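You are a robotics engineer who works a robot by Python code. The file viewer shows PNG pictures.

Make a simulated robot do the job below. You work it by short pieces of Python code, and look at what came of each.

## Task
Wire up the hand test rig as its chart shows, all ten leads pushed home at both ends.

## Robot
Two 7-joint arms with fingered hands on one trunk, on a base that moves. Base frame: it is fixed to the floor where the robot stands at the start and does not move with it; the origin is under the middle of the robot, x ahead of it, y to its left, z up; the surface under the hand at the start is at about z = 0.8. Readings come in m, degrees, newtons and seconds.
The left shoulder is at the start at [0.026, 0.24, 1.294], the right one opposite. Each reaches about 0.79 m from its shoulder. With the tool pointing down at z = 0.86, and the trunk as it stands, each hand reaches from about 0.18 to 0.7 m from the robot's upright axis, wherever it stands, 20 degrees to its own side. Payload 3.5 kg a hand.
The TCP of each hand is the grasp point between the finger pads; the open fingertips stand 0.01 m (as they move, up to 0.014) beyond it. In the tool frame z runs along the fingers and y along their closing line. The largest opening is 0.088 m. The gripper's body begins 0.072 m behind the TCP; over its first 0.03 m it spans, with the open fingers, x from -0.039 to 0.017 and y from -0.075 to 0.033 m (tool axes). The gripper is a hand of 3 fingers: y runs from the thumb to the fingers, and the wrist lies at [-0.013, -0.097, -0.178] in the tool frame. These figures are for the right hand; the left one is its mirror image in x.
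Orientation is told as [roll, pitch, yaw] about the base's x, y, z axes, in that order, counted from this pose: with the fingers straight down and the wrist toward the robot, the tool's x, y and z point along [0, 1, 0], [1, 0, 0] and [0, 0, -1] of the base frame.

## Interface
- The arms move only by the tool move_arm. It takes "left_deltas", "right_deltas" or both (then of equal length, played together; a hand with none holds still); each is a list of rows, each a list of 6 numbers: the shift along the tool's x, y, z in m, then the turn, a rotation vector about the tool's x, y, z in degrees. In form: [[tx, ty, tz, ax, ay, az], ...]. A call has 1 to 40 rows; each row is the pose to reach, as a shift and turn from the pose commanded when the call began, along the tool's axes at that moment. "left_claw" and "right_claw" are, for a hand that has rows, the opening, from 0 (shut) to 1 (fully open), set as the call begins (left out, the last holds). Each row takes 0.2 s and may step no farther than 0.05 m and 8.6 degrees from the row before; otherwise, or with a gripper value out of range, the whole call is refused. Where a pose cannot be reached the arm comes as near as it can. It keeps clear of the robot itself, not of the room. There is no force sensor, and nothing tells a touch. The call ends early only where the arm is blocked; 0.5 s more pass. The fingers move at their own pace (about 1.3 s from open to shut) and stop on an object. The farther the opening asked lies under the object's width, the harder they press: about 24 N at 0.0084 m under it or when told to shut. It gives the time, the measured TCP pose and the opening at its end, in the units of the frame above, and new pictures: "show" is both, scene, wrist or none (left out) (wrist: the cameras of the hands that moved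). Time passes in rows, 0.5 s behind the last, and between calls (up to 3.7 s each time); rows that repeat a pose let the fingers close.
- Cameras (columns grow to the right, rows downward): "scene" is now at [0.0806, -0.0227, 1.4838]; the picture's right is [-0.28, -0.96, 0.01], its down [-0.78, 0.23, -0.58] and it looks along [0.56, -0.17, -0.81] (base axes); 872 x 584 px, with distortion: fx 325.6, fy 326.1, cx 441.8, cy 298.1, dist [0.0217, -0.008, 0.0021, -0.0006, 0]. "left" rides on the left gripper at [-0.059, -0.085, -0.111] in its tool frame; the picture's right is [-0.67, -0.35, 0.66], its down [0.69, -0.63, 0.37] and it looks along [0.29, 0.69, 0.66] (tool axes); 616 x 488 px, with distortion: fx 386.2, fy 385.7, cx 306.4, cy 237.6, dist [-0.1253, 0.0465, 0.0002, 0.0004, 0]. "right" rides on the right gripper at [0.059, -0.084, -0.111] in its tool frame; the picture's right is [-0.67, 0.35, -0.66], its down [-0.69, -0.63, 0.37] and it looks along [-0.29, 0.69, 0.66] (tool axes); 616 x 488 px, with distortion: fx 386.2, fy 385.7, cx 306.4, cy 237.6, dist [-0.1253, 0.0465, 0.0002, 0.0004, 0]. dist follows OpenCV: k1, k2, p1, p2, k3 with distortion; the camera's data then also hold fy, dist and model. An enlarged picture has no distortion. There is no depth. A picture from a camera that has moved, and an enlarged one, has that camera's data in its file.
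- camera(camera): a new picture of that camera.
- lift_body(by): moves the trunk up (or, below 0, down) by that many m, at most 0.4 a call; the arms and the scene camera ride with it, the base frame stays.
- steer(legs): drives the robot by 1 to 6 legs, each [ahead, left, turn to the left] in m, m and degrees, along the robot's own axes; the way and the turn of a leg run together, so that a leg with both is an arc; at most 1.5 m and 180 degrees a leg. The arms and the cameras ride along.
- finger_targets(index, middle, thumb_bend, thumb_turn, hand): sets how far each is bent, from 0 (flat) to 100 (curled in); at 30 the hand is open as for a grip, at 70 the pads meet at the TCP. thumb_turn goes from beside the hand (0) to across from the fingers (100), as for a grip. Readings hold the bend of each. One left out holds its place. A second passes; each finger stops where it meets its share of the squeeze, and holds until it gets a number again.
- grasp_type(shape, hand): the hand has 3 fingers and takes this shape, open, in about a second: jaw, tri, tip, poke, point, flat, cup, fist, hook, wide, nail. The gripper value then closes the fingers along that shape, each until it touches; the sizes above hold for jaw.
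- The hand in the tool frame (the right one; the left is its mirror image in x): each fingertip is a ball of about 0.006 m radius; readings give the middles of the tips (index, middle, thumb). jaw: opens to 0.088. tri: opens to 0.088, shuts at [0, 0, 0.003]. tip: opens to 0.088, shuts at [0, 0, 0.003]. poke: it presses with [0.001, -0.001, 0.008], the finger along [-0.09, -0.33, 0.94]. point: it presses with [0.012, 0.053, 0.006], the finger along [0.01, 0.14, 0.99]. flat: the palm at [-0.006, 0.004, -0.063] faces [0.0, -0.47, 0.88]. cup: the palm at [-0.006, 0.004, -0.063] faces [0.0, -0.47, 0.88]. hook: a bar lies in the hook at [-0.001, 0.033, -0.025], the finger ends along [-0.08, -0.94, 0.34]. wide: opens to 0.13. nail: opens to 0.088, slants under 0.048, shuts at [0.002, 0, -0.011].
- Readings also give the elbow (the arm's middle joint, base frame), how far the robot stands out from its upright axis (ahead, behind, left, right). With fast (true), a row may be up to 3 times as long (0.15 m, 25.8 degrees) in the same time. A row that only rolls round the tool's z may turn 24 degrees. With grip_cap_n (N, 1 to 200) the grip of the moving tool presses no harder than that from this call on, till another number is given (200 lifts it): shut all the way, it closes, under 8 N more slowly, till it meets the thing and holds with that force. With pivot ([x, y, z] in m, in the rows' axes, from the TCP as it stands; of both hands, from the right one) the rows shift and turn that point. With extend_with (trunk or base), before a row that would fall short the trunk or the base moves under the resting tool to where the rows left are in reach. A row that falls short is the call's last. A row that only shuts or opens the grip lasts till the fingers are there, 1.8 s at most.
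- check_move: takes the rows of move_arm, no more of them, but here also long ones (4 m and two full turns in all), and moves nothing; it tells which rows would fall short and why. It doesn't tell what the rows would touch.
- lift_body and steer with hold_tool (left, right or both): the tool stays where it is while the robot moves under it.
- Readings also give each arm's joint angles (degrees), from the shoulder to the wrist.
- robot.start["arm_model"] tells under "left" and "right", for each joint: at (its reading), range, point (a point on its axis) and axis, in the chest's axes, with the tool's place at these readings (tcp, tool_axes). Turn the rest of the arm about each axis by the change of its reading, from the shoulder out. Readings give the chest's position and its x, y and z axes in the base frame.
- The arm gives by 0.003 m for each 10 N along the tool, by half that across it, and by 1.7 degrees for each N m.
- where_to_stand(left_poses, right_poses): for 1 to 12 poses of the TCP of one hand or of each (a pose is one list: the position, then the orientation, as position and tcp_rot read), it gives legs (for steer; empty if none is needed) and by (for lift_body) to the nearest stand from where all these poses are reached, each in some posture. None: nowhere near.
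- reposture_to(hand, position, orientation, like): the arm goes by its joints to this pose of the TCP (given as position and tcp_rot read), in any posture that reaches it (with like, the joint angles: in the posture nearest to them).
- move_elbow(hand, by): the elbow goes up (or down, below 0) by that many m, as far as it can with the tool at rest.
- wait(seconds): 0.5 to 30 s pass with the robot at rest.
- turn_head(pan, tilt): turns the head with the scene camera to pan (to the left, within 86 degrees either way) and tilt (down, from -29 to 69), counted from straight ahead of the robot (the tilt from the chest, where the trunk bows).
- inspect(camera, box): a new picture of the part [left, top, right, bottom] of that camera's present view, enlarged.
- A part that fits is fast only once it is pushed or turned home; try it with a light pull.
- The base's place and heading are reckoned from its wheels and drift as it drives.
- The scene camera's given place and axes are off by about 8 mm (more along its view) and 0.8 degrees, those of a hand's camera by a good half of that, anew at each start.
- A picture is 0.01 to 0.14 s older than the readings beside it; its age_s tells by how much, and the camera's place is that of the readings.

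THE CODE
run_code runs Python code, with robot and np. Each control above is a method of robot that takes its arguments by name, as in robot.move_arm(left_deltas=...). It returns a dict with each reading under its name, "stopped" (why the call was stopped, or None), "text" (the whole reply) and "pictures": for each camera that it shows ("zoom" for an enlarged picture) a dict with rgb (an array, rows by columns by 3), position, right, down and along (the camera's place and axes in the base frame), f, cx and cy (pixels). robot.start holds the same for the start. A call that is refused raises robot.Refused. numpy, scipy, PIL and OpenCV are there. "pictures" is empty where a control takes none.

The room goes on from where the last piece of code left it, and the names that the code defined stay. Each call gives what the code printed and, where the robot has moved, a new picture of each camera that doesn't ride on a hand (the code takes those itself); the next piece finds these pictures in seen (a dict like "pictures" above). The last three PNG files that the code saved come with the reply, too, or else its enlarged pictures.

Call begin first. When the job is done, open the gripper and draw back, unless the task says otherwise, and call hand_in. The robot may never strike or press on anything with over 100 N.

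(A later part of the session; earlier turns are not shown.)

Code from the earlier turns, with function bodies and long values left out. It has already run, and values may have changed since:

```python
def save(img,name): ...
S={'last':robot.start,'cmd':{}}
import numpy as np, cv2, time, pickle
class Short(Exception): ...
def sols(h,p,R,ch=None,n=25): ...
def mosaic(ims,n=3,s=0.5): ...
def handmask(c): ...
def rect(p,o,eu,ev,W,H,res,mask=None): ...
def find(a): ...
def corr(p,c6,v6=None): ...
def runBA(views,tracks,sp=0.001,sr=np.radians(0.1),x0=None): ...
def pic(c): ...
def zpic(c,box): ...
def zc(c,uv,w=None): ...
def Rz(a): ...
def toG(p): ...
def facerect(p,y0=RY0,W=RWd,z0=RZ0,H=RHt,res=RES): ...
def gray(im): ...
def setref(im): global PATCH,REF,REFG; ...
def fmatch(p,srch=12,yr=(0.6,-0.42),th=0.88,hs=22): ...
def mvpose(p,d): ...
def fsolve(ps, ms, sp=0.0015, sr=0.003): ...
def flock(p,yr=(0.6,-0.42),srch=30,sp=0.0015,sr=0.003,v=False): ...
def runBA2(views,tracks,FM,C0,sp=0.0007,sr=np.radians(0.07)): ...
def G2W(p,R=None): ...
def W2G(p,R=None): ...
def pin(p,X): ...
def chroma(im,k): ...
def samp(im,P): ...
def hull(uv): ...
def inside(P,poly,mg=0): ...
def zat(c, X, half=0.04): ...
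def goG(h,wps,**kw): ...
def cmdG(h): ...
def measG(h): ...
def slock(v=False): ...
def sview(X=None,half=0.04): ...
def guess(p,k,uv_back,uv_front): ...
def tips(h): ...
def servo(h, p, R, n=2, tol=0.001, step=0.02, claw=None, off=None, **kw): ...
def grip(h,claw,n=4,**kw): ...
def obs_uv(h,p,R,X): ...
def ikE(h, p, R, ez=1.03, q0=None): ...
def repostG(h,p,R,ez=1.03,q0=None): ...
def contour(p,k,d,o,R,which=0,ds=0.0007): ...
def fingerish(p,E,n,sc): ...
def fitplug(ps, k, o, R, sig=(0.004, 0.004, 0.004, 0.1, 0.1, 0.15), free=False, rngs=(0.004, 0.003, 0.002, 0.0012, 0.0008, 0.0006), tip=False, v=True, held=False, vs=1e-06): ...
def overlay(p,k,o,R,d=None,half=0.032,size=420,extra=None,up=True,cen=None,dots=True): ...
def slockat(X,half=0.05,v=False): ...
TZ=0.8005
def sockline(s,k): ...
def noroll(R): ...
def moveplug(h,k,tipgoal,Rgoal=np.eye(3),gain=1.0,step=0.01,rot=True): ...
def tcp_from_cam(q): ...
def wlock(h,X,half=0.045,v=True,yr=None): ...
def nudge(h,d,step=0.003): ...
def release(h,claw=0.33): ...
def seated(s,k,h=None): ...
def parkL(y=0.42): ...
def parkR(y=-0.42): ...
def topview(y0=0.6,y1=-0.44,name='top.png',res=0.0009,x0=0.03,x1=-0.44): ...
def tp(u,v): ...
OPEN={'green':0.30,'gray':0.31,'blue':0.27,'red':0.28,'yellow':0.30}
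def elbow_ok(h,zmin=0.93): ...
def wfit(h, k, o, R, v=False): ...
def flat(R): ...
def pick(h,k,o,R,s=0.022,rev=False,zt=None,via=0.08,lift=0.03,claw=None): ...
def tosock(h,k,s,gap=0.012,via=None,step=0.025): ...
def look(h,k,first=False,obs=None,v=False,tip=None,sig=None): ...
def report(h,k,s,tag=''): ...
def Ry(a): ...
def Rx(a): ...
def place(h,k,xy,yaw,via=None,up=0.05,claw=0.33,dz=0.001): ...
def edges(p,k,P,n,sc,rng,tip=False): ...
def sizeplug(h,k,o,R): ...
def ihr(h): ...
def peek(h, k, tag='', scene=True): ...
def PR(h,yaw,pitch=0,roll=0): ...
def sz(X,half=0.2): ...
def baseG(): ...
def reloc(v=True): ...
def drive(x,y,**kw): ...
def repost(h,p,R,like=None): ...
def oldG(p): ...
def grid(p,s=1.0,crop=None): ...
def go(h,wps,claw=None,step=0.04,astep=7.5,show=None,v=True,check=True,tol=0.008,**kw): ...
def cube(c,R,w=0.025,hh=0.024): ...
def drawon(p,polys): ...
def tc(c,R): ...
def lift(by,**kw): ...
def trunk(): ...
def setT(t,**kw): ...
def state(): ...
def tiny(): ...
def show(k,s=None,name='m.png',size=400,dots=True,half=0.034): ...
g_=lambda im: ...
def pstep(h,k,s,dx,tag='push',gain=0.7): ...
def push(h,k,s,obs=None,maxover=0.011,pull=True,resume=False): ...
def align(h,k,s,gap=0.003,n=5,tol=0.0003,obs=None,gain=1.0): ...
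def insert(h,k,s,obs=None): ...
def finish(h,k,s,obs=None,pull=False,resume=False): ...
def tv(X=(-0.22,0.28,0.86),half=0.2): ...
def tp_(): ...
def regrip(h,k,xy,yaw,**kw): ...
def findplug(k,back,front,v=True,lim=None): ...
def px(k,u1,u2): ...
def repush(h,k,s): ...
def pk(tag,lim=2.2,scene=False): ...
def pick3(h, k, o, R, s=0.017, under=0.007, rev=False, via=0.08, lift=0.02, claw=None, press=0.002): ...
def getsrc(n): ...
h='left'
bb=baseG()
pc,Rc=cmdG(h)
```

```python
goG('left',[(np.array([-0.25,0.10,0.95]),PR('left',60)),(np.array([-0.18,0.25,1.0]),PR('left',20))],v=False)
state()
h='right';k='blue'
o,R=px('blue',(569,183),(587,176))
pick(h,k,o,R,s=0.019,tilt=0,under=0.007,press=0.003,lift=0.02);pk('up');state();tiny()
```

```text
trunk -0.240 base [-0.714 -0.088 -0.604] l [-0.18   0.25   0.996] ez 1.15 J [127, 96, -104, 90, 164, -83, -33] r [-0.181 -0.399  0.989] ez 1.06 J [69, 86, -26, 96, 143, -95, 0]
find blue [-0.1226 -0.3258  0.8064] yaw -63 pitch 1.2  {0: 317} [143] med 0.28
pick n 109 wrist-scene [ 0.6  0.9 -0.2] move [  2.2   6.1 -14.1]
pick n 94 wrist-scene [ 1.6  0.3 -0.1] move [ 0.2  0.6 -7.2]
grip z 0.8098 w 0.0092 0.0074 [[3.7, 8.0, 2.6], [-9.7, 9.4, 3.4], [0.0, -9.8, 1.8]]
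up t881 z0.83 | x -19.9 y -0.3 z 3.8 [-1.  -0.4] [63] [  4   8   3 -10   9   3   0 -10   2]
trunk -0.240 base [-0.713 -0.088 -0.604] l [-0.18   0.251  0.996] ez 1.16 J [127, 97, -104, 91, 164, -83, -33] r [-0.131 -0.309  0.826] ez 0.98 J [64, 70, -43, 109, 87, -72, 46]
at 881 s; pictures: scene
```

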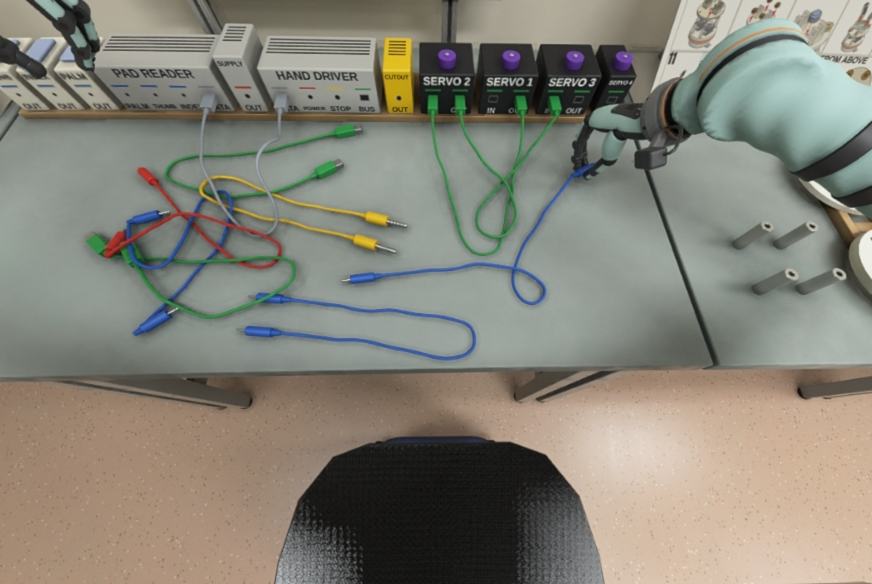

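```python
try:
    goG(h,[(np.array([-0.20,-0.36,0.835]),PR(h,-75),0.02),(np.array([-0.30,-0.37,0.835]),PR(h,-90),0.02)],v=False);pk('m')
    goG(h,[(np.array([-0.345,-0.365,0.83]),PR(h,-90),0.02)],v=False);pk('m2')
except Short as e: print(e)
state();tiny()
```

```text
CHECK: right hand would fall short: row 11 (row 11: joint 4 at its end (1 is at the shoulder); short by 0.014 m and 2.0 degrees; another posture of the arm reaches the last pose; with extend_with the robot looks for a place from which the rows are in reach)
trunk -0.240 base [-0.713 -0.088 -0.604] l [-0.18   0.251  0.996] ez 1.16 J [127, 97, -104, 91, 164, -83, -33] r [-0.131 -0.309  0.826] ez 0.98 J [64, 70, -43, 109, 87, -72, 46]
at 881 s; pictures: scene
```

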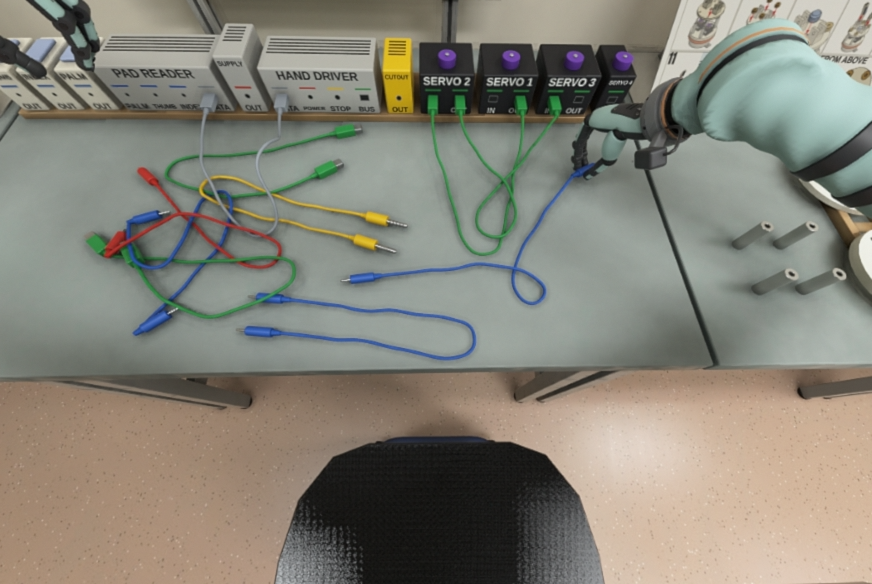

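```python
try:
    goG(h,[(np.array([-0.22,-0.36,0.835]),PR(h,-72),0.02)],v=False);pk('m')
    setT(-0.12,hold_tool='right');state()
    goG(h,[(np.array([-0.30,-0.37,0.835]),PR(h,-78),0.02),(np.array([-0.345,-0.365,0.83]),PR(h,-80),0.02)],v=False);pk('m2')
except Short as e: print(e)
state();tiny()
```

```text
m t884 z0.83 | x -20.2 y -0.8 z 3.9 [-0.1  0.1] [65] [  4   9   3  -9   9   2   0 -11   3]
trunk -0.120 base [-0.713 -0.088 -0.604] l [-0.18   0.248  1.12 ] ez 1.22 J [80, 80, -53, 77, 153, -98, -21] r [-0.22  -0.364  0.833] ez 1.08 J [38, 69, -48, 109, 62, -55, 51]
m2 t888 z0.83 | x -20.0 y -0.7 z 5.0 [-1.4 -0. ] [62] [  5   8   2  -9   9   2   0 -10   3]
trunk -0.120 base [-0.713 -0.088 -0.604] l [-0.18   0.248  1.121] ez 1.22 J [80, 80, -53, 77, 153, -98, -21] r [-0.345 -0.365  0.831] ez 1.09 J [17, 78, -42, 135, 43, -65, 80]
at 888 s; pictures: scene
```

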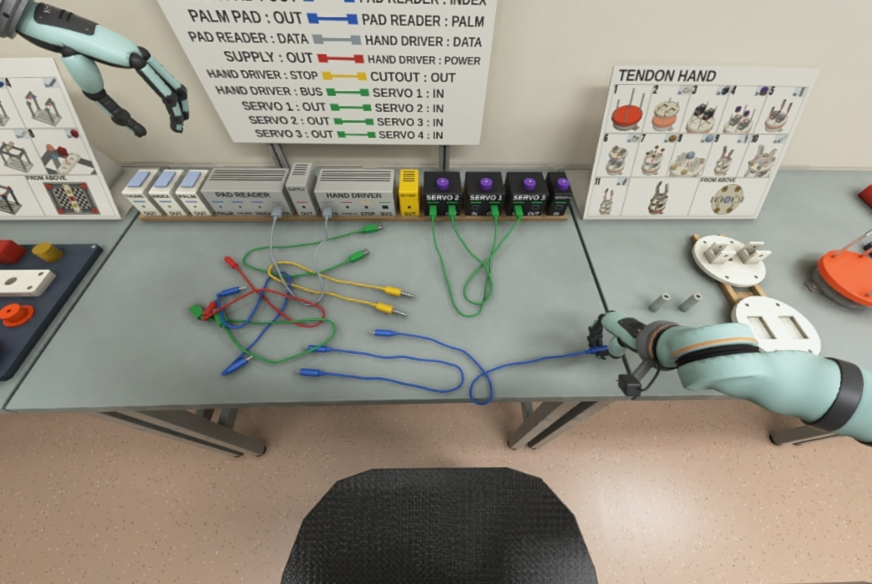

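```python
pc,Rc=cmdG(h)
goG(h,[(np.r_[-0.325,-0.37,0.825],Rc,0.015),(np.r_[-0.325,-0.37,TZ+0.0105],Rc,0.006)],v=False);grip(h,0.30,n=3)
goG(h,[(np.r_[-0.325,-0.37,TZ+0.03],Rc,0.01),(np.r_[-0.30,-0.36,0.92],Rc,0.02),(np.r_[-0.22,-0.38,1.05],PR(h,-40))],v=False)
drive(-0.71,0.18);reloc(False);state()
_=topview(0.48,-0.05,res=0.0005)
```

```text
base [-0.706  0.182 -0.404]
trunk -0.122 base [-0.705  0.177 -0.512] l [-0.174  0.512  1.12 ] ez 1.22 J [80, 80, -53, 77, 153, -98, -21] r [-0.215 -0.114  1.051] ez 1.17 J [55, 82, -33, 105, 124, -78, 6]
at 897 s; pictures: scene, top.png
```

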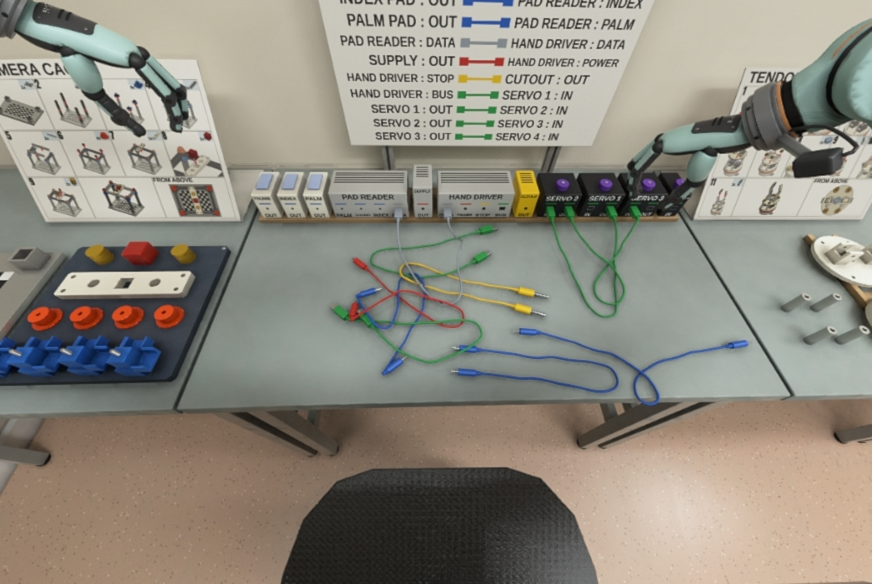

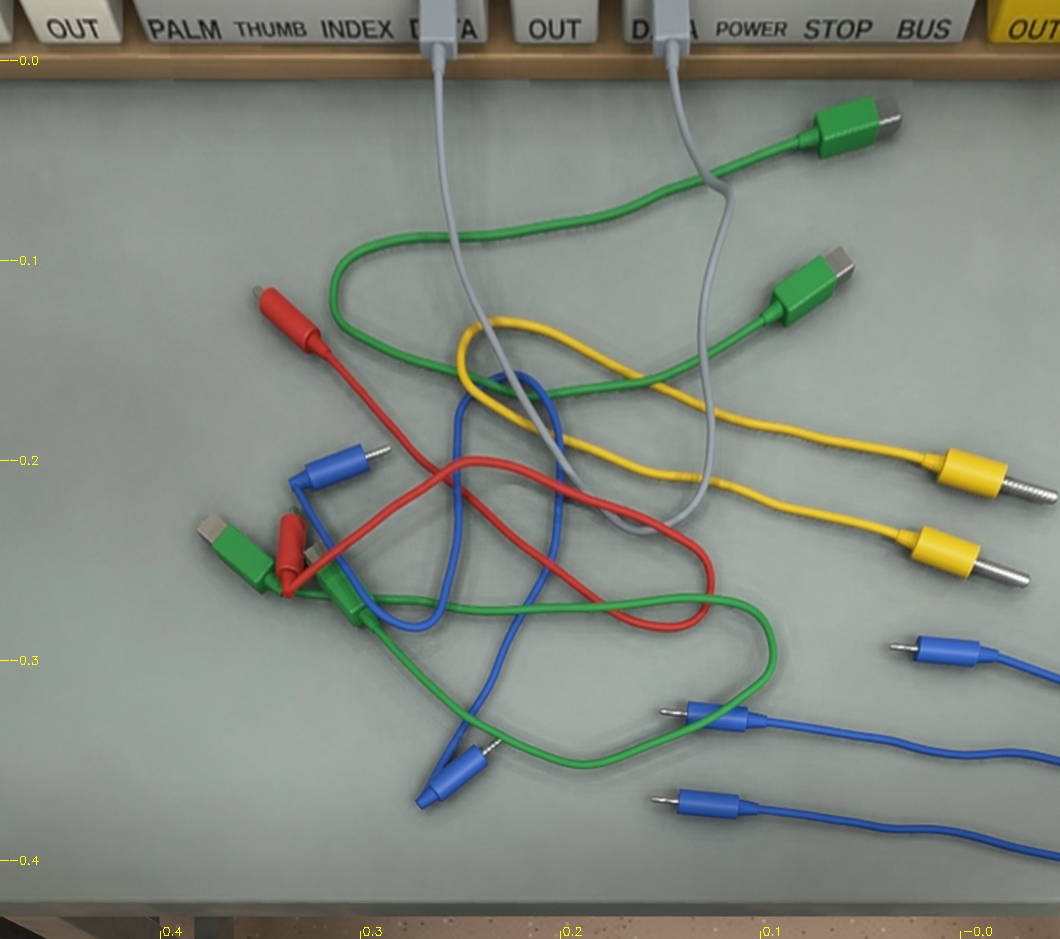

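```python
h='left';k='green'
pa,pb=tp(265,578),tp(222,535)
drive(-0.70,0.28);setT(-0.17);reloc(False)
o,R=findplug(k,pa,pb)
pick(h,k,o,R,s=0.016,claw=0.28,lift=0.012);pk('up');state();show(k,size=300)
```

```text
base [-0.701  0.285 -0.712]
find green [-0.2403  0.3678  0.8062] yaw 49 pitch -0.2  {0: 481, 90: 104} [137] med 0.13
pick n 108 wrist-scene [-0.4 -0.1  0. ] move [ -0.    2.1 -15.8]
pick n 118 wrist-scene [-2.  -0.8 -0.6] move [ 0.  -2.3 -5.4]
grip z 0.8102 w 0.0129 0.0132 [[-4.9, 12.1, 2.7], [9.0, 12.1, 2.8], [-0.5, -10.9, 2.1]]
up t910 z0.82 | x 13.4 y -0.2 z 2.4 [5.7 0.6] [97] [ -5  12   3   9  12   3   0 -11   2]
trunk -0.170 base [-0.701  0.283 -0.76 ] l [-0.25   0.355  0.82 ] ez 0.99 J [57, 51, -60, 124, 60, -81, 65] r [-0.213 -0.013  1.004] ez 1.13 J [55, 86, -30, 108, 126, -76, 6]
at 910 s; pictures: scene, m.png
```

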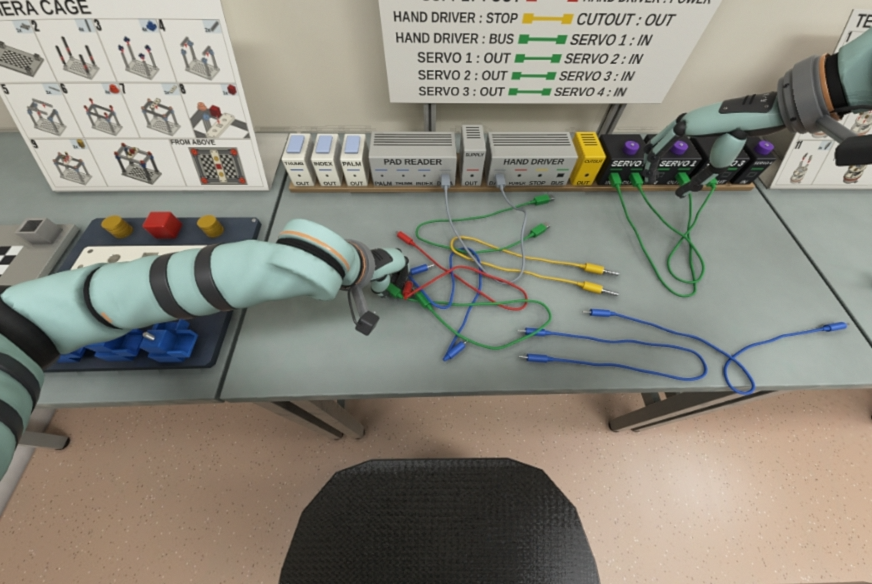

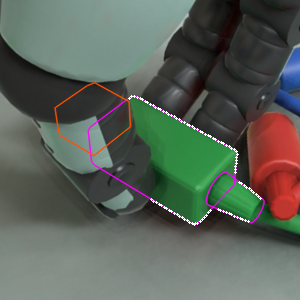

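```python
setT(-0.12,hold_tool='left')
goG(h,[(np.array([-0.245,0.42,0.822]),PR(h,60,5),0.015),(np.array([-0.22,0.52,0.825]),PR(h,60,5),0.015)],v=False);pk('m');state()
_=topview(0.6,0.0,res=0.0007)
```

```text
m t915 z0.82 | x 14.0 y 0.3 z 4.1 [4.7 2.1] [99] [ -5  12   3   8  12   2   0 -12   2]
trunk -0.120 base [-0.701  0.283 -0.76 ] l [-0.222  0.524  0.823] ez 1.08 J [43, 69, -58, 113, 56, -53, 49] r [-0.211 -0.012  1.054] ez 1.17 J [54, 81, -33, 104, 124, -78, 6]
at 915 s; pictures: scene, top.png
```

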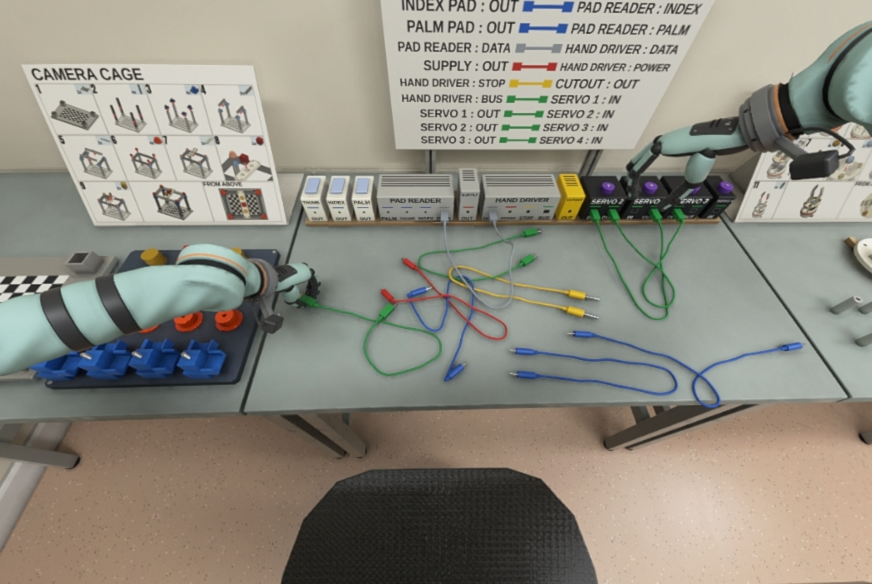

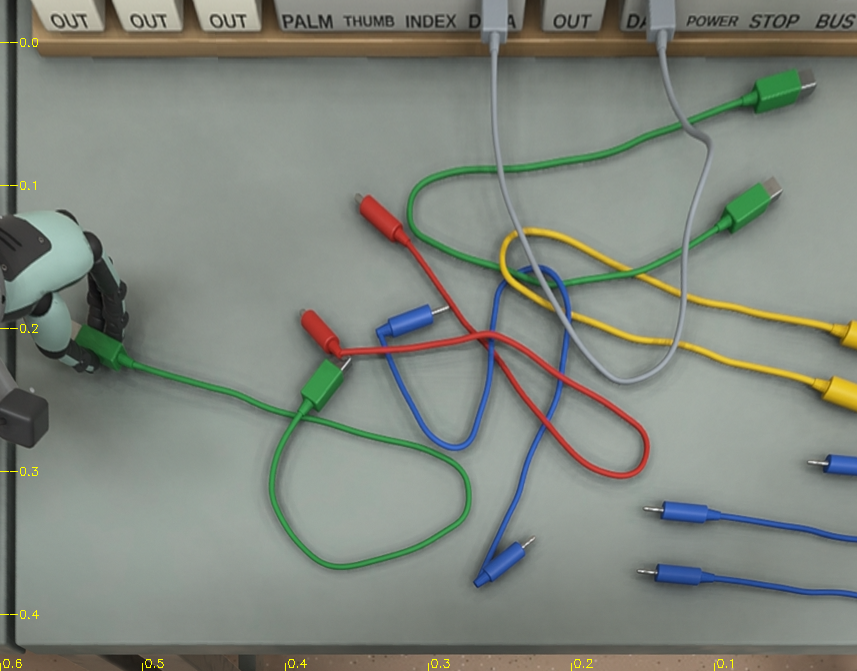

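```python
pa,pb=tp(310,402),tp(336,368)
regrip(h,k,[-0.20,0.525],55,s=0.0195,lift=0.02);pk('L')
S['ihL']=S['ih']
h='right';o,R=findplug(k,pa,pb)
goG(h,[(np.array([-0.24,0.2,1.0]),PR(h,-35))],v=False)
pick(h,k,o,R,s=0.0195,lift=0.02);pk('R');S['ihR']=S['ih'];state();show(k,size=300)
```

```text
find green [-0.2053  0.5187  0.8062] yaw 47 pitch -1.3  {0: 421, 90: 162} [140] med 0.17
pick n 111 wrist-scene [ 0.4  0.5 -0.3] move [  1.3  -1.9 -16.7]
pick n 102 wrist-scene [ 2.   0.9 -0.2] move [ 0.8  0.1 -4.7]
grip z 0.8108 w 0.0108 0.0118 [[-5.0, 12.4, 2.5], [8.9, 11.7, 2.8], [0.2, -11.0, 2.0]]
L t929 z0.83 | x 19.6 y 0.8 z 3.8 [3.2 1.5] [82] [ -5  12   2   9  12   3   0 -11   2]
find green [-0.2281  0.3652  0.8062] yaw -36 pitch -2.3  {0: 532, 90: 141} [143] med 0.14
pick n 104 wrist-scene [ 0.9  0.1 -0.2] move [  0.7  -0.9 -16.6]
pick n 104 wrist-scene [ 1.9 -1.  -0.3] move [ 2.   0.5 -4.5]
grip z 0.8094 w 0.0112 0.0118 [[5.4, 11.9, 3.2], [-9.1, 11.9, 3.3], [0.6, -10.1, 2.0]]
R t939 z0.83 | x -19.7 y 0.0 z 3.5 [ 6.8 -3.1] [75] [  5  12   3  -9  12   3   1 -10   2]
trunk -0.120 base [-0.701  0.283 -0.76 ] l [-0.216  0.507  0.826] ez 1.09 J [47, 69, -61, 110, 67, -46, 28] r [-0.243  0.378  0.827] ez 1.02 J [64, 18, -68, 91, 57, -71, 49]
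at 939 s; pictures: scene, m.png
```

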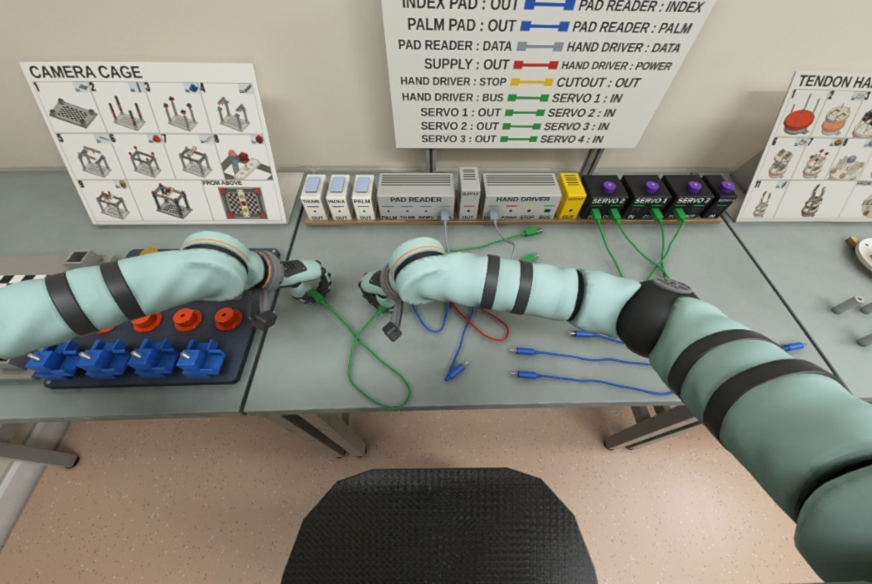

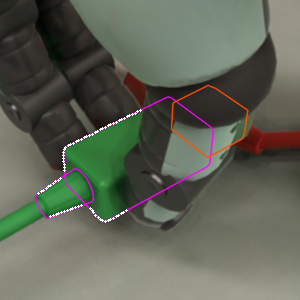

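```python
def pk2(tag):
    global h
    for h,key in(('left','ihL'),('right','ihR')):
        S['ih']=S[key];pk(tag+h[0]);S[key]=S['ih']
goG('right',[(np.array([-0.25,0.36,0.90]),PR('right',-35,10),0.02)],v=False)
goG('left',[(np.array([-0.23,0.505,0.90]),PR('left',50,10),0.02)],v=False)
lift(0.12)
goG('right',[(np.array([-0.25,0.20,1.06]),PR('right',-50,20),0.02)],v=False)
goG('left',[(np.array([-0.25,0.49,1.06]),PR('left',50,20),0.02)],v=False)
pk2('up');state();tiny()
```

```text
upl t949 z1.06 | x 19.9 y 0.5 z 4.6 [2.  0.4] [84] [ -6  12   2   9  12   3   0 -12   2]
upr t949 z1.06 | x -20.7 y 1.1 z 4.6 [ 4.3 -1.9] [77] [  5  13   2  -9  12   3   0 -12   3]
trunk -0.000 base [-0.701  0.283 -0.76 ] l [-0.251  0.49   1.061] ez 1.25 J [51, 69, -56, 127, 64, -76, 51] r [-0.25   0.198  1.061] ez 1.21 J [60, 44, -61, 120, 65, -96, 65]
at 949 s; pictures: scene
```

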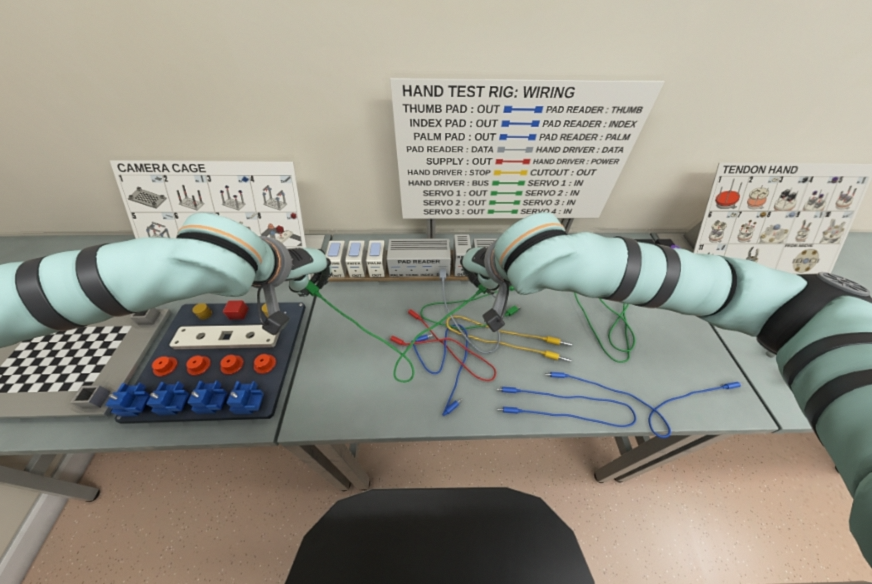

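```python
lift(0.04)
drive(-0.70,-0.31);reloc();pk2('d');state()
goG('right',[(np.array([-0.20,-0.38,1.10]),PR('right',-20,10),0.02)],v=False)
goG('left',[(np.array([-0.22,-0.16,1.10]),PR('left',40,10),0.02)],v=False)
setT(-0.07);pk2('e');state();tiny()
```

```text
base [-0.699 -0.346 -0.16 ]
reloc 324 [ 1.02 -5.57  0.11] res 0.06
reloc 324 [ 0.01 -0.02 -0.  ] res 0.06
dl t954 z1.10 | x 19.5 y 0.5 z 4.3 [ 0.7 -0.1] [81] [ -5  12   2   9  12   3   0 -12   3]
dr t954 z1.10 | x -20.9 y 1.4 z 4.9 [ 4.  -1.8] [75] [  5  13   2  -9  12   3   0 -12   3]
trunk 0.040 base [-0.7   -0.339 -0.269] l [-0.251 -0.13   1.101] ez 1.28 J [48, 67, -53, 126, 65, -78, 50] r [-0.249 -0.418  1.102] ez 1.24 J [59, 43, -60, 119, 65, -97, 64]
el t960 z0.99 | x 19.8 y 0.7 z 5.0 [-1.7  0.6] [84] [ -6  12   3   9  12   3   0 -12   3]
er t960 z0.99 | x -20.7 y 1.1 z 4.6 [ 3.9 -1.2] [74] [  5  13   2  -9  12   3   0 -12   3]
trunk -0.070 base [-0.7   -0.338 -0.269] l [-0.221 -0.158  0.99 ] ez 1.18 J [56, 67, -54, 117, 80, -64, 30] r [-0.201 -0.381  0.992] ez 1.15 J [67, 44, -60, 101, 88, -67, 13]
at 960 s; pictures: scene
```

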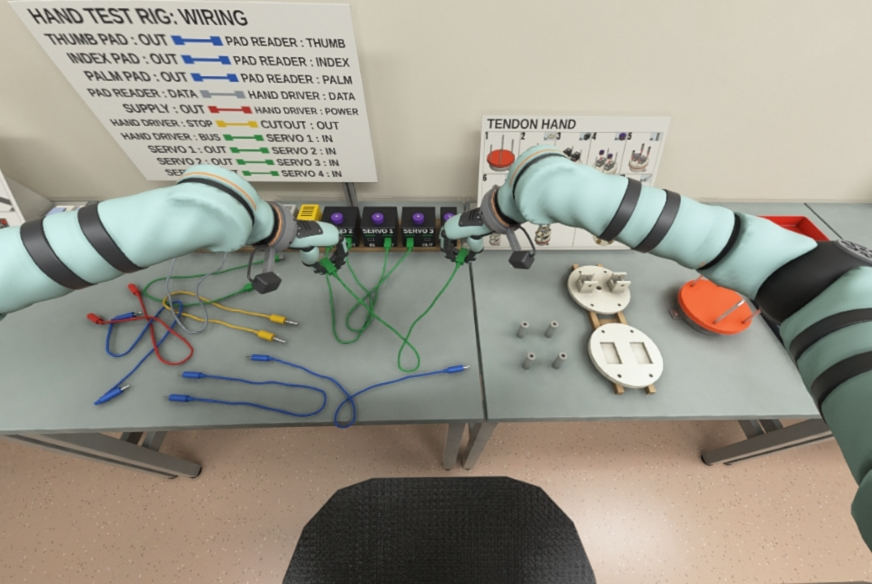

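```python
goG('right',[(np.array([-0.13,-0.375,0.92]),PR('right',0,5),0.02)],v=False)
goG('left',[(np.array([-0.17,-0.17,0.94]),PR('left',25,5),0.02)],v=False)
setT(-0.245,hold_tool='both');drive(-0.668,-0.315,hold_tool='both');reloc(False);pk2('f');state()
h='right';k='green';s='S4I';S['ih']=S['ihR']
tosock(h,k,s,step=0.015);look(h,k,first=True);report(h,k,s);show(k,s,size=300)
```

```text
base [-0.671 -0.31  -0.469]
fl t970 z0.94 | x 19.9 y 0.5 z 4.7 [-2.5 -2.4] [79] [ -5  12   3   9  12   3   0 -12   1]
fr t970 z0.92 | x -20.8 y 0.9 z 4.6 [ 2.8 -1.6] [77] [  5  12   2  -9  13   3   0 -12   3]
trunk -0.245 base [-0.674 -0.31  -0.503] l [-0.172 -0.171  0.939] ez 1.06 J [84, 77, -46, 120, 117, -77, 21] r [-0.133 -0.377  0.919] ez 1.02 J [89, 54, -49, 99, 126, -85, -5]
 | tip -14.2 -2.9 2.7 | gap 26.21 | rpy -2.3 -3.0 -2.9 | ih -20.6 -1.2 4.0 | n 77 141 lk 26 med 0.23
at 973 s; pictures: scene, m.png
```

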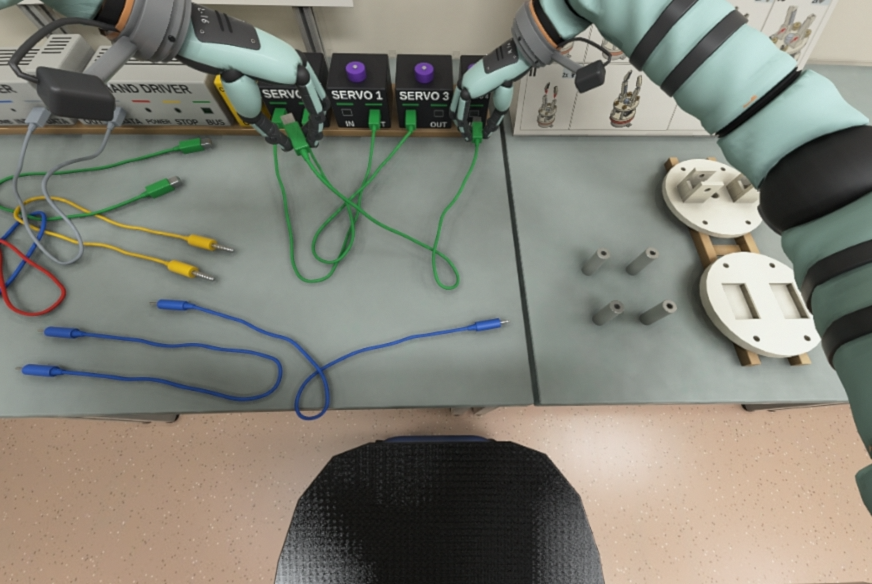

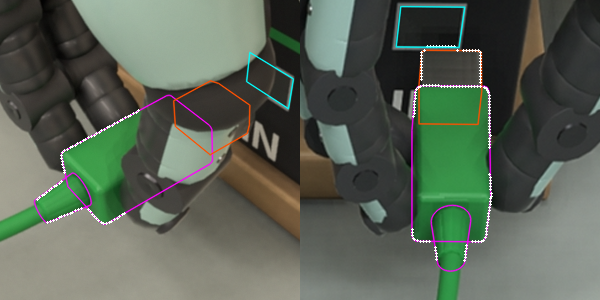

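```python
finish(h,k,s)
```

```text
al0 | tip -6.9 0.6 -0.4 | gap 18.86 | rpy 0.9 0.5 0.8 | ih -20.6 -0.8 4.1 | n 77 126 lk 20 med 0.18
al0 | tip -3.0 0.7 0.4 | gap 15.03 | rpy 0.1 -0.4 -0.1 | ih -20.5 -0.9 3.9 | n 77 131 lk 12 med 0.22
start g10.0 ov1.0 ih19.8 p0 y-0 | tight g9.5 ov0.5 ih18.3 p-0 y0 |  g5.8 ov-1.0 ih19.5 p-1 y0 |  g5.7 ov1.7 ih19.5 p-1 y-0 |  g5.1 ov3.8 ih18.5 p1 y-1 |  g4.4 ov5.3 ih16.9 p-1 y-1 |  g4.0 ov7.0 ih13.1 p-1 y-0 |  g0.3 ov5.6 ih16.8 p-1 y-0 | home? g0.2 ov7.3 ih15.0 p-1 y0
HOME | tip 11.8 0.1 0.4 | gap 0.24 | rpy -0.3 -1.4 0.4 | ih -15.0 -0.0 2.8 | n 94 97 lk 60 med 0.18
OK [  6.4  12.5   4.1  -8.3  11.8   2.4   0.2 -11.2   2.3]
seated S4I gap 0.04 dy dz [0.05 0.06] rpy [ 0.  -0.8  0.5] [143]
at 985 s; pictures: scene, m.png
```

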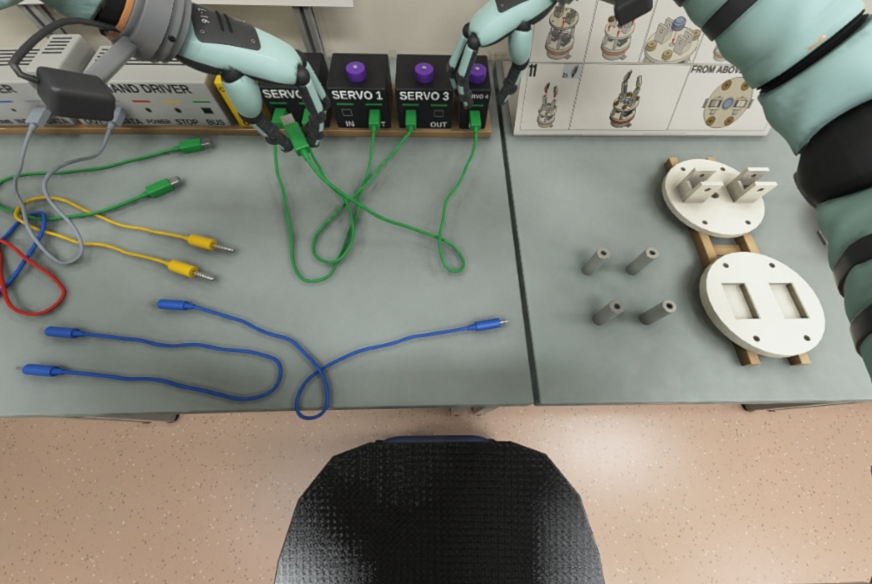

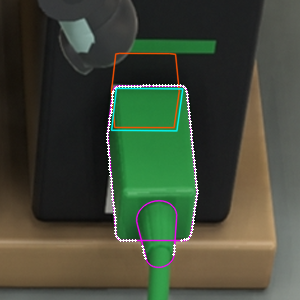

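```python
goG('right',[(np.array([-0.13,-0.42,0.97]),PR('right',0,5)),(np.array([-0.17,-0.52,1.0]),PR('right',-10,5))],v=False)
drive(-0.674,-0.37);reloc(False)
h='left';s='S3O';S['ih']=S['ihL']
goG(h,[(np.array([-0.12,-0.30,0.91]),PR('left',5,5),0.02)],v=False)
tosock(h,k,s,step=0.015);look(h,k,first=True);report(h,k,s);show(k,s,size=300);state()
```

```text
base [-0.671 -0.375 -0.703]
 | tip -13.2 5.3 4.6 | gap 25.04 | rpy 0.2 -6.6 5.1 | ih 20.0 -0.8 1.2 | n 86 174 lk 34 med 0.27
trunk -0.244 base [-0.671 -0.375 -0.724] l [-0.044 -0.317  0.846] ez 0.98 J [87, 40, -50, 66, 128, -89, -22] r [-0.171 -0.581  1.002] ez 1.08 J [84, 81, -38, 107, 144, -91, -4]
at 993 s; pictures: scene, m.png
```

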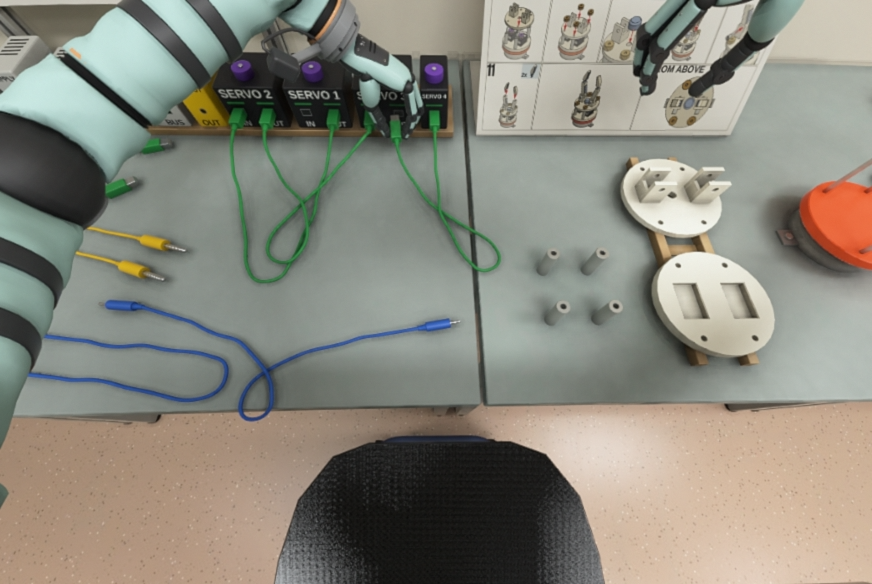

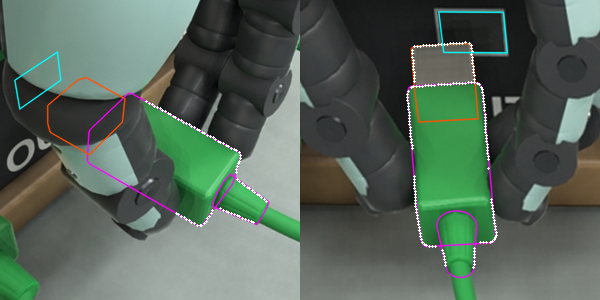

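```python
finish(h,k,s)
```

```text
al0 | tip -8.3 -0.4 0.0 | gap 20.31 | rpy -0.2 -0.6 -0.4 | ih 20.0 -0.7 1.1 | n 85 142 lk 38 med 0.30
al0 | tip -3.6 -0.8 -0.0 | gap 15.59 | rpy -0.3 -1.0 -0.3 | ih 19.9 -0.8 0.9 | n 85 143 lk 30 med 0.28
start g9.7 ov0.7 ih18.1 p-1 y1 | tight g9.6 ov0.6 ih18.2 p-1 y1 |  g6.9 ov0.1 ih17.9 p-1 y1 |  g5.2 ov2.3 ih16.6 p-1 y1 |  g3.6 ov2.9 ih15.7 p0 y1 |  g3.4 ov4.9 ih15.6 p-0 y2 |  g1.7 ov5.4 ih15.2 p-0 y1 |  g1.4 ov7.3 ih14.6 p0 y0 |  g1.0 ov9.1 ih11.8 p0 y1
TOO HARD | tip 11.0 0.2 0.1 | gap 1.01 | rpy 0.4 0.3 1.1 | ih 11.8 -0.4 1.8 | n 83 94 lk 23 med 0.22
FAILED [-7.  10.6  3.6  6.4 11.3  2.7 -3.1 -9.7  2.2]
at 1003 s; pictures: scene, m.png
```

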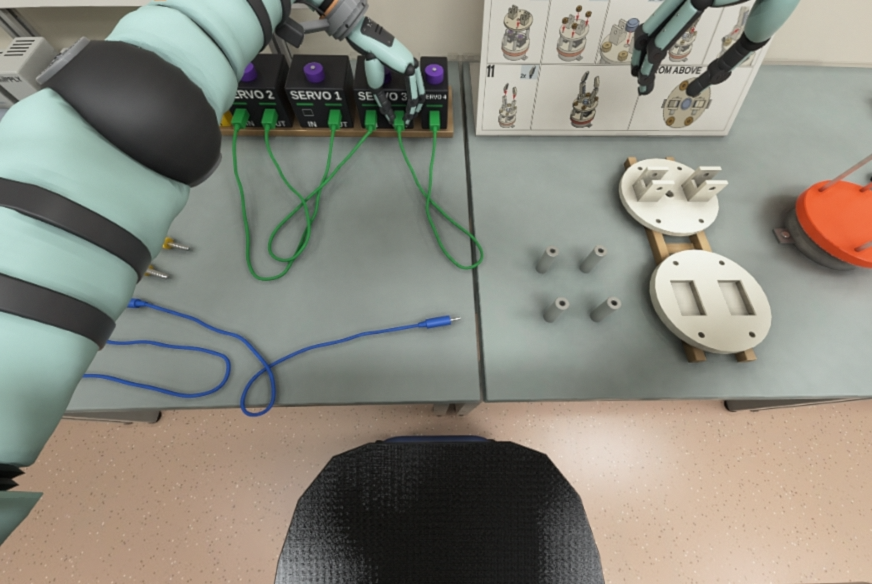

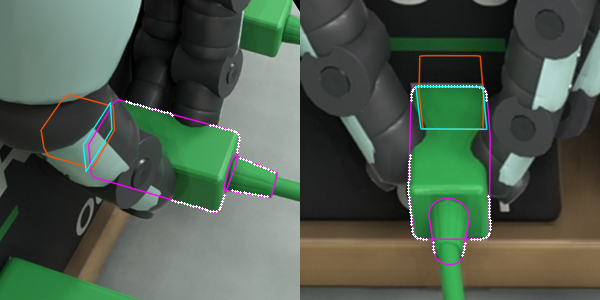

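```python
nudge(h,[-0.004,0,0]);release(h,OPEN[k]+0.03);seated(s,k)
repush(h,k,s);seated(s,k);show(k,s,size=300);state()
```

```text
seated S3O gap 1.02 dy dz [0.28 0.07] rpy [-0.  -0.6 -0.4] [143]
S3O ['1.42', '1.37 ih17.3', '1.21 ih15.8', '0.53 ih15.6']
seated S3O gap -0.15 dy dz [0.28 0.06] rpy [ 1.  -0.6  0.7] [145]
trunk -0.244 base [-0.671 -0.375 -0.724] l [-0.065 -0.321  0.916] ez 1.01 J [91, 45, -48, 79, 126, -91, -14] r [-0.171 -0.582  0.999] ez 1.07 J [84, 81, -38, 107, 144, -91, -4]
at 1018 s; pictures: scene, m.png
```

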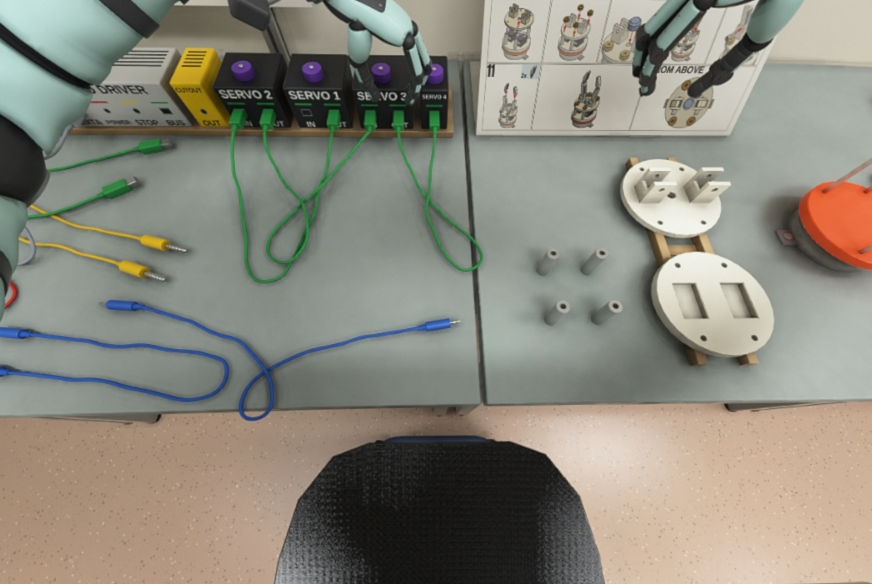

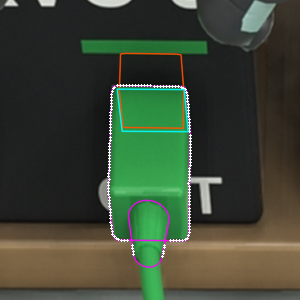

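```python
goG('left',[(np.array([-0.13,-0.28,0.98]),PR('left',5,5)),(np.array([-0.18,-0.05,1.02]),PR('left',20,5))],v=False)
for s_ in('S4I','S3O','S3I','S1O'): seated(s_,'green')
setT(-0.2);drive(-0.69,0.08);reloc(False);state()
_=topview(0.45,-0.2,res=0.0006)
```

```text
seated S4I gap 0.22 dy dz [0.14 0.21] rpy [-0.6 -0.7  0.1] [145]
seated S3O gap -0.14 dy dz [0.31 0.07] rpy [ 0.8 -0.6  0.7] [145]
seated S3I gap -0.13 dy dz [0.19 0.16] rpy [-2.  -0.7 -0.1] [146]
seated S1O gap -0.22 dy dz [0.1  0.21] rpy [-1.  -0.1 -0.2] [150]
base [-0.692  0.103 -0.424]
trunk -0.199 base [-0.692  0.094 -0.62 ] l [-0.199  0.423  1.064] ez 1.13 J [63, 91, -23, 98, 151, -98, -11] r [-0.19  -0.111  1.044] ez 1.11 J [79, 75, -37, 103, 142, -94, -5]
at 1026 s; pictures: scene, top.png
```

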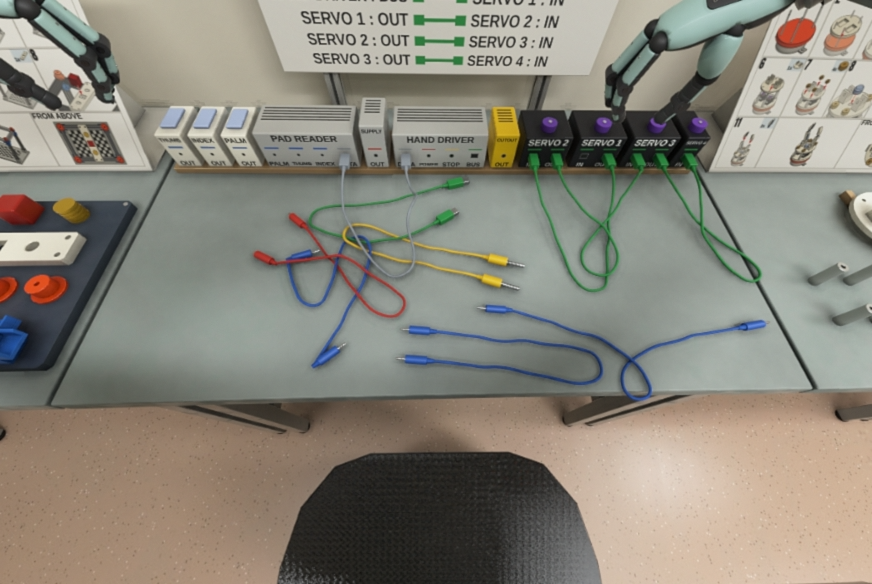

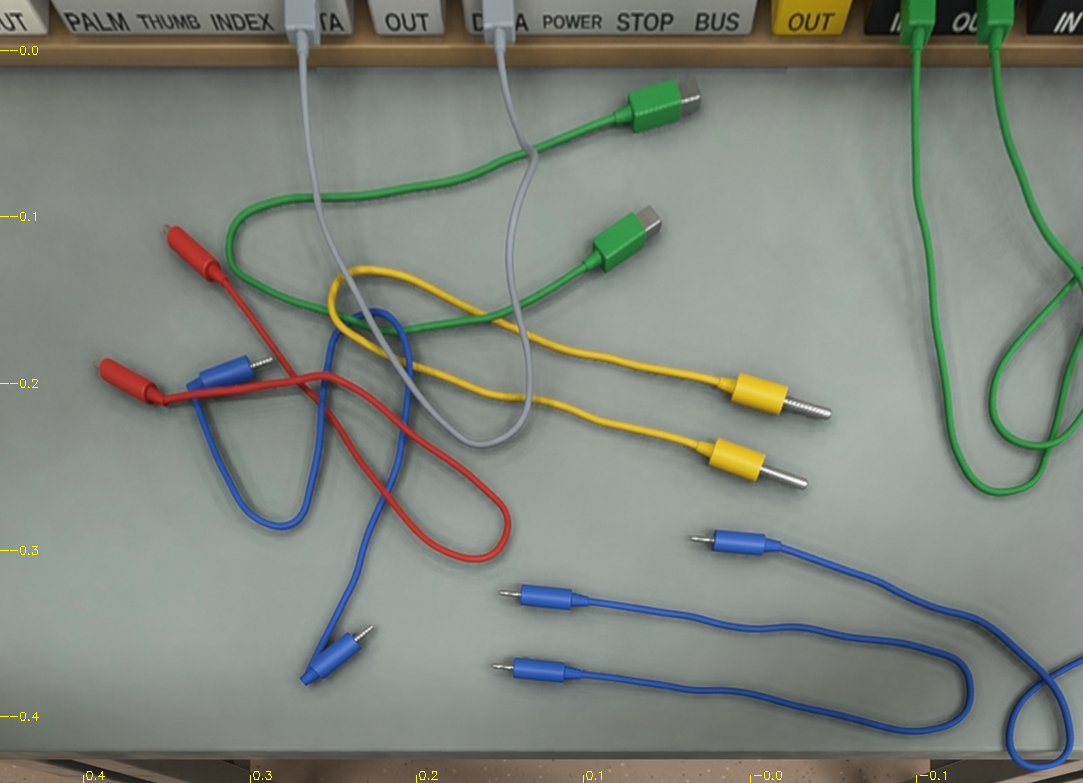

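```python
h='right';k='green'
pa,pb=tp(600,255),tp(640,225)
setT(-0.235);o,R=findplug(k,pa,pb)
pick(h,k,o,R,s=0.0195,lift=0.03);pk('up')
goG(h,[(np.array([-0.17,0.04,0.87]),PR(h,-80,5),0.015),(np.array([-0.225,-0.01,0.87]),PR(h,-100,5),0.015),(np.array([-0.25,-0.085,0.84]),PR(h,-103,5),0.015)],v=False);pk('m');state()
_=topview(0.45,-0.2,res=0.0007)
```

```text
find green [-0.1074  0.0667  0.8062] yaw -54 pitch -1.4  {0: 330, 90: 167} [147] med 0.31
pick n 102 wrist-scene [ 1.3 -0.3 -0.1] move [ -1.4  -1.6 -12.1]
pick n 105 wrist-scene [ 1.7 -0.4  0.2] move [ 1.1  1.2 -9.5]
grip z 0.8101 w 0.0122 0.012 [[5.4, 13.0, 3.2], [-8.6, 11.2, 4.4], [-0.5, -12.4, 1.6]]
up t1036 z0.84 | x -20.2 y 0.7 z 3.7 [ 7.2 -6.6] [76] [  5  13   3  -9  11   4   0 -12   2]
m t1040 z0.84 | x -20.0 y 0.4 z 3.9 [ 7.1 -5.9] [74] [  5  14   3  -9   9   4   0 -12   3]
trunk -0.235 base [-0.692  0.094 -0.62 ] l [-0.199  0.42   1.028] ez 1.09 J [62, 95, -18, 101, 153, -98, -10] r [-0.249 -0.084  0.84 ] ez 1.07 J [93, 69, -78, 142, 92, -119, 146]
at 1041 s; pictures: scene, top.png
```

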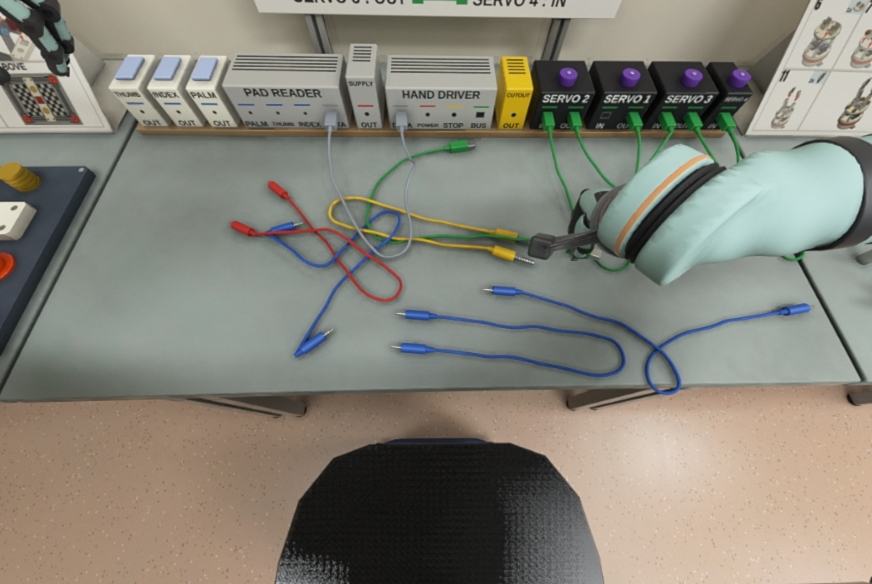

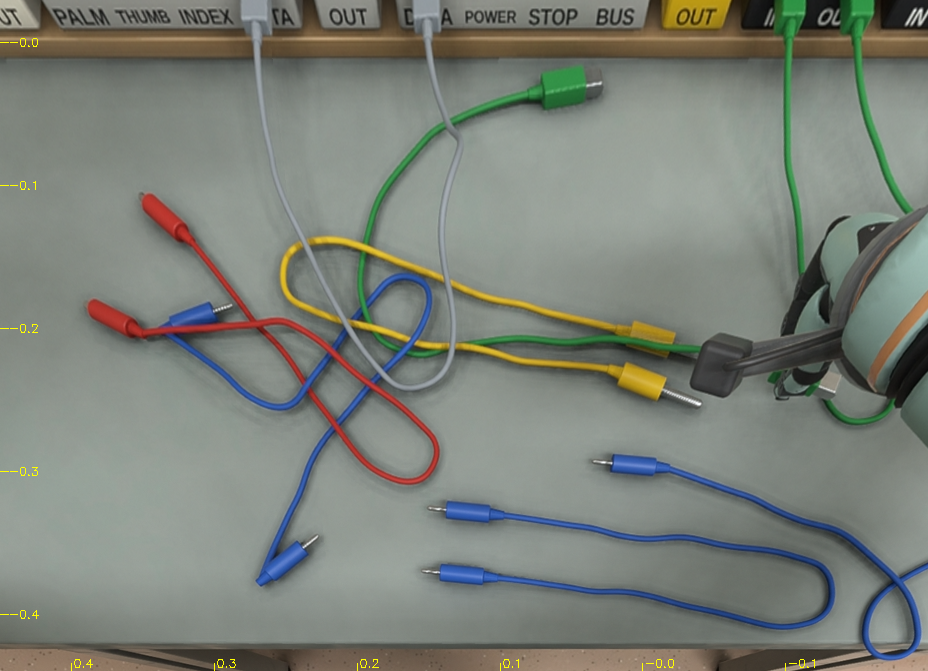

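```python
p_=sview(np.array([-0.2,0.19,0.805]),0.075);save(cv2.resize(p_['rgb'],None,fx=1.2,fy=1.2),'m.png')
```

```text
at 1041 s; pictures: m.png
```

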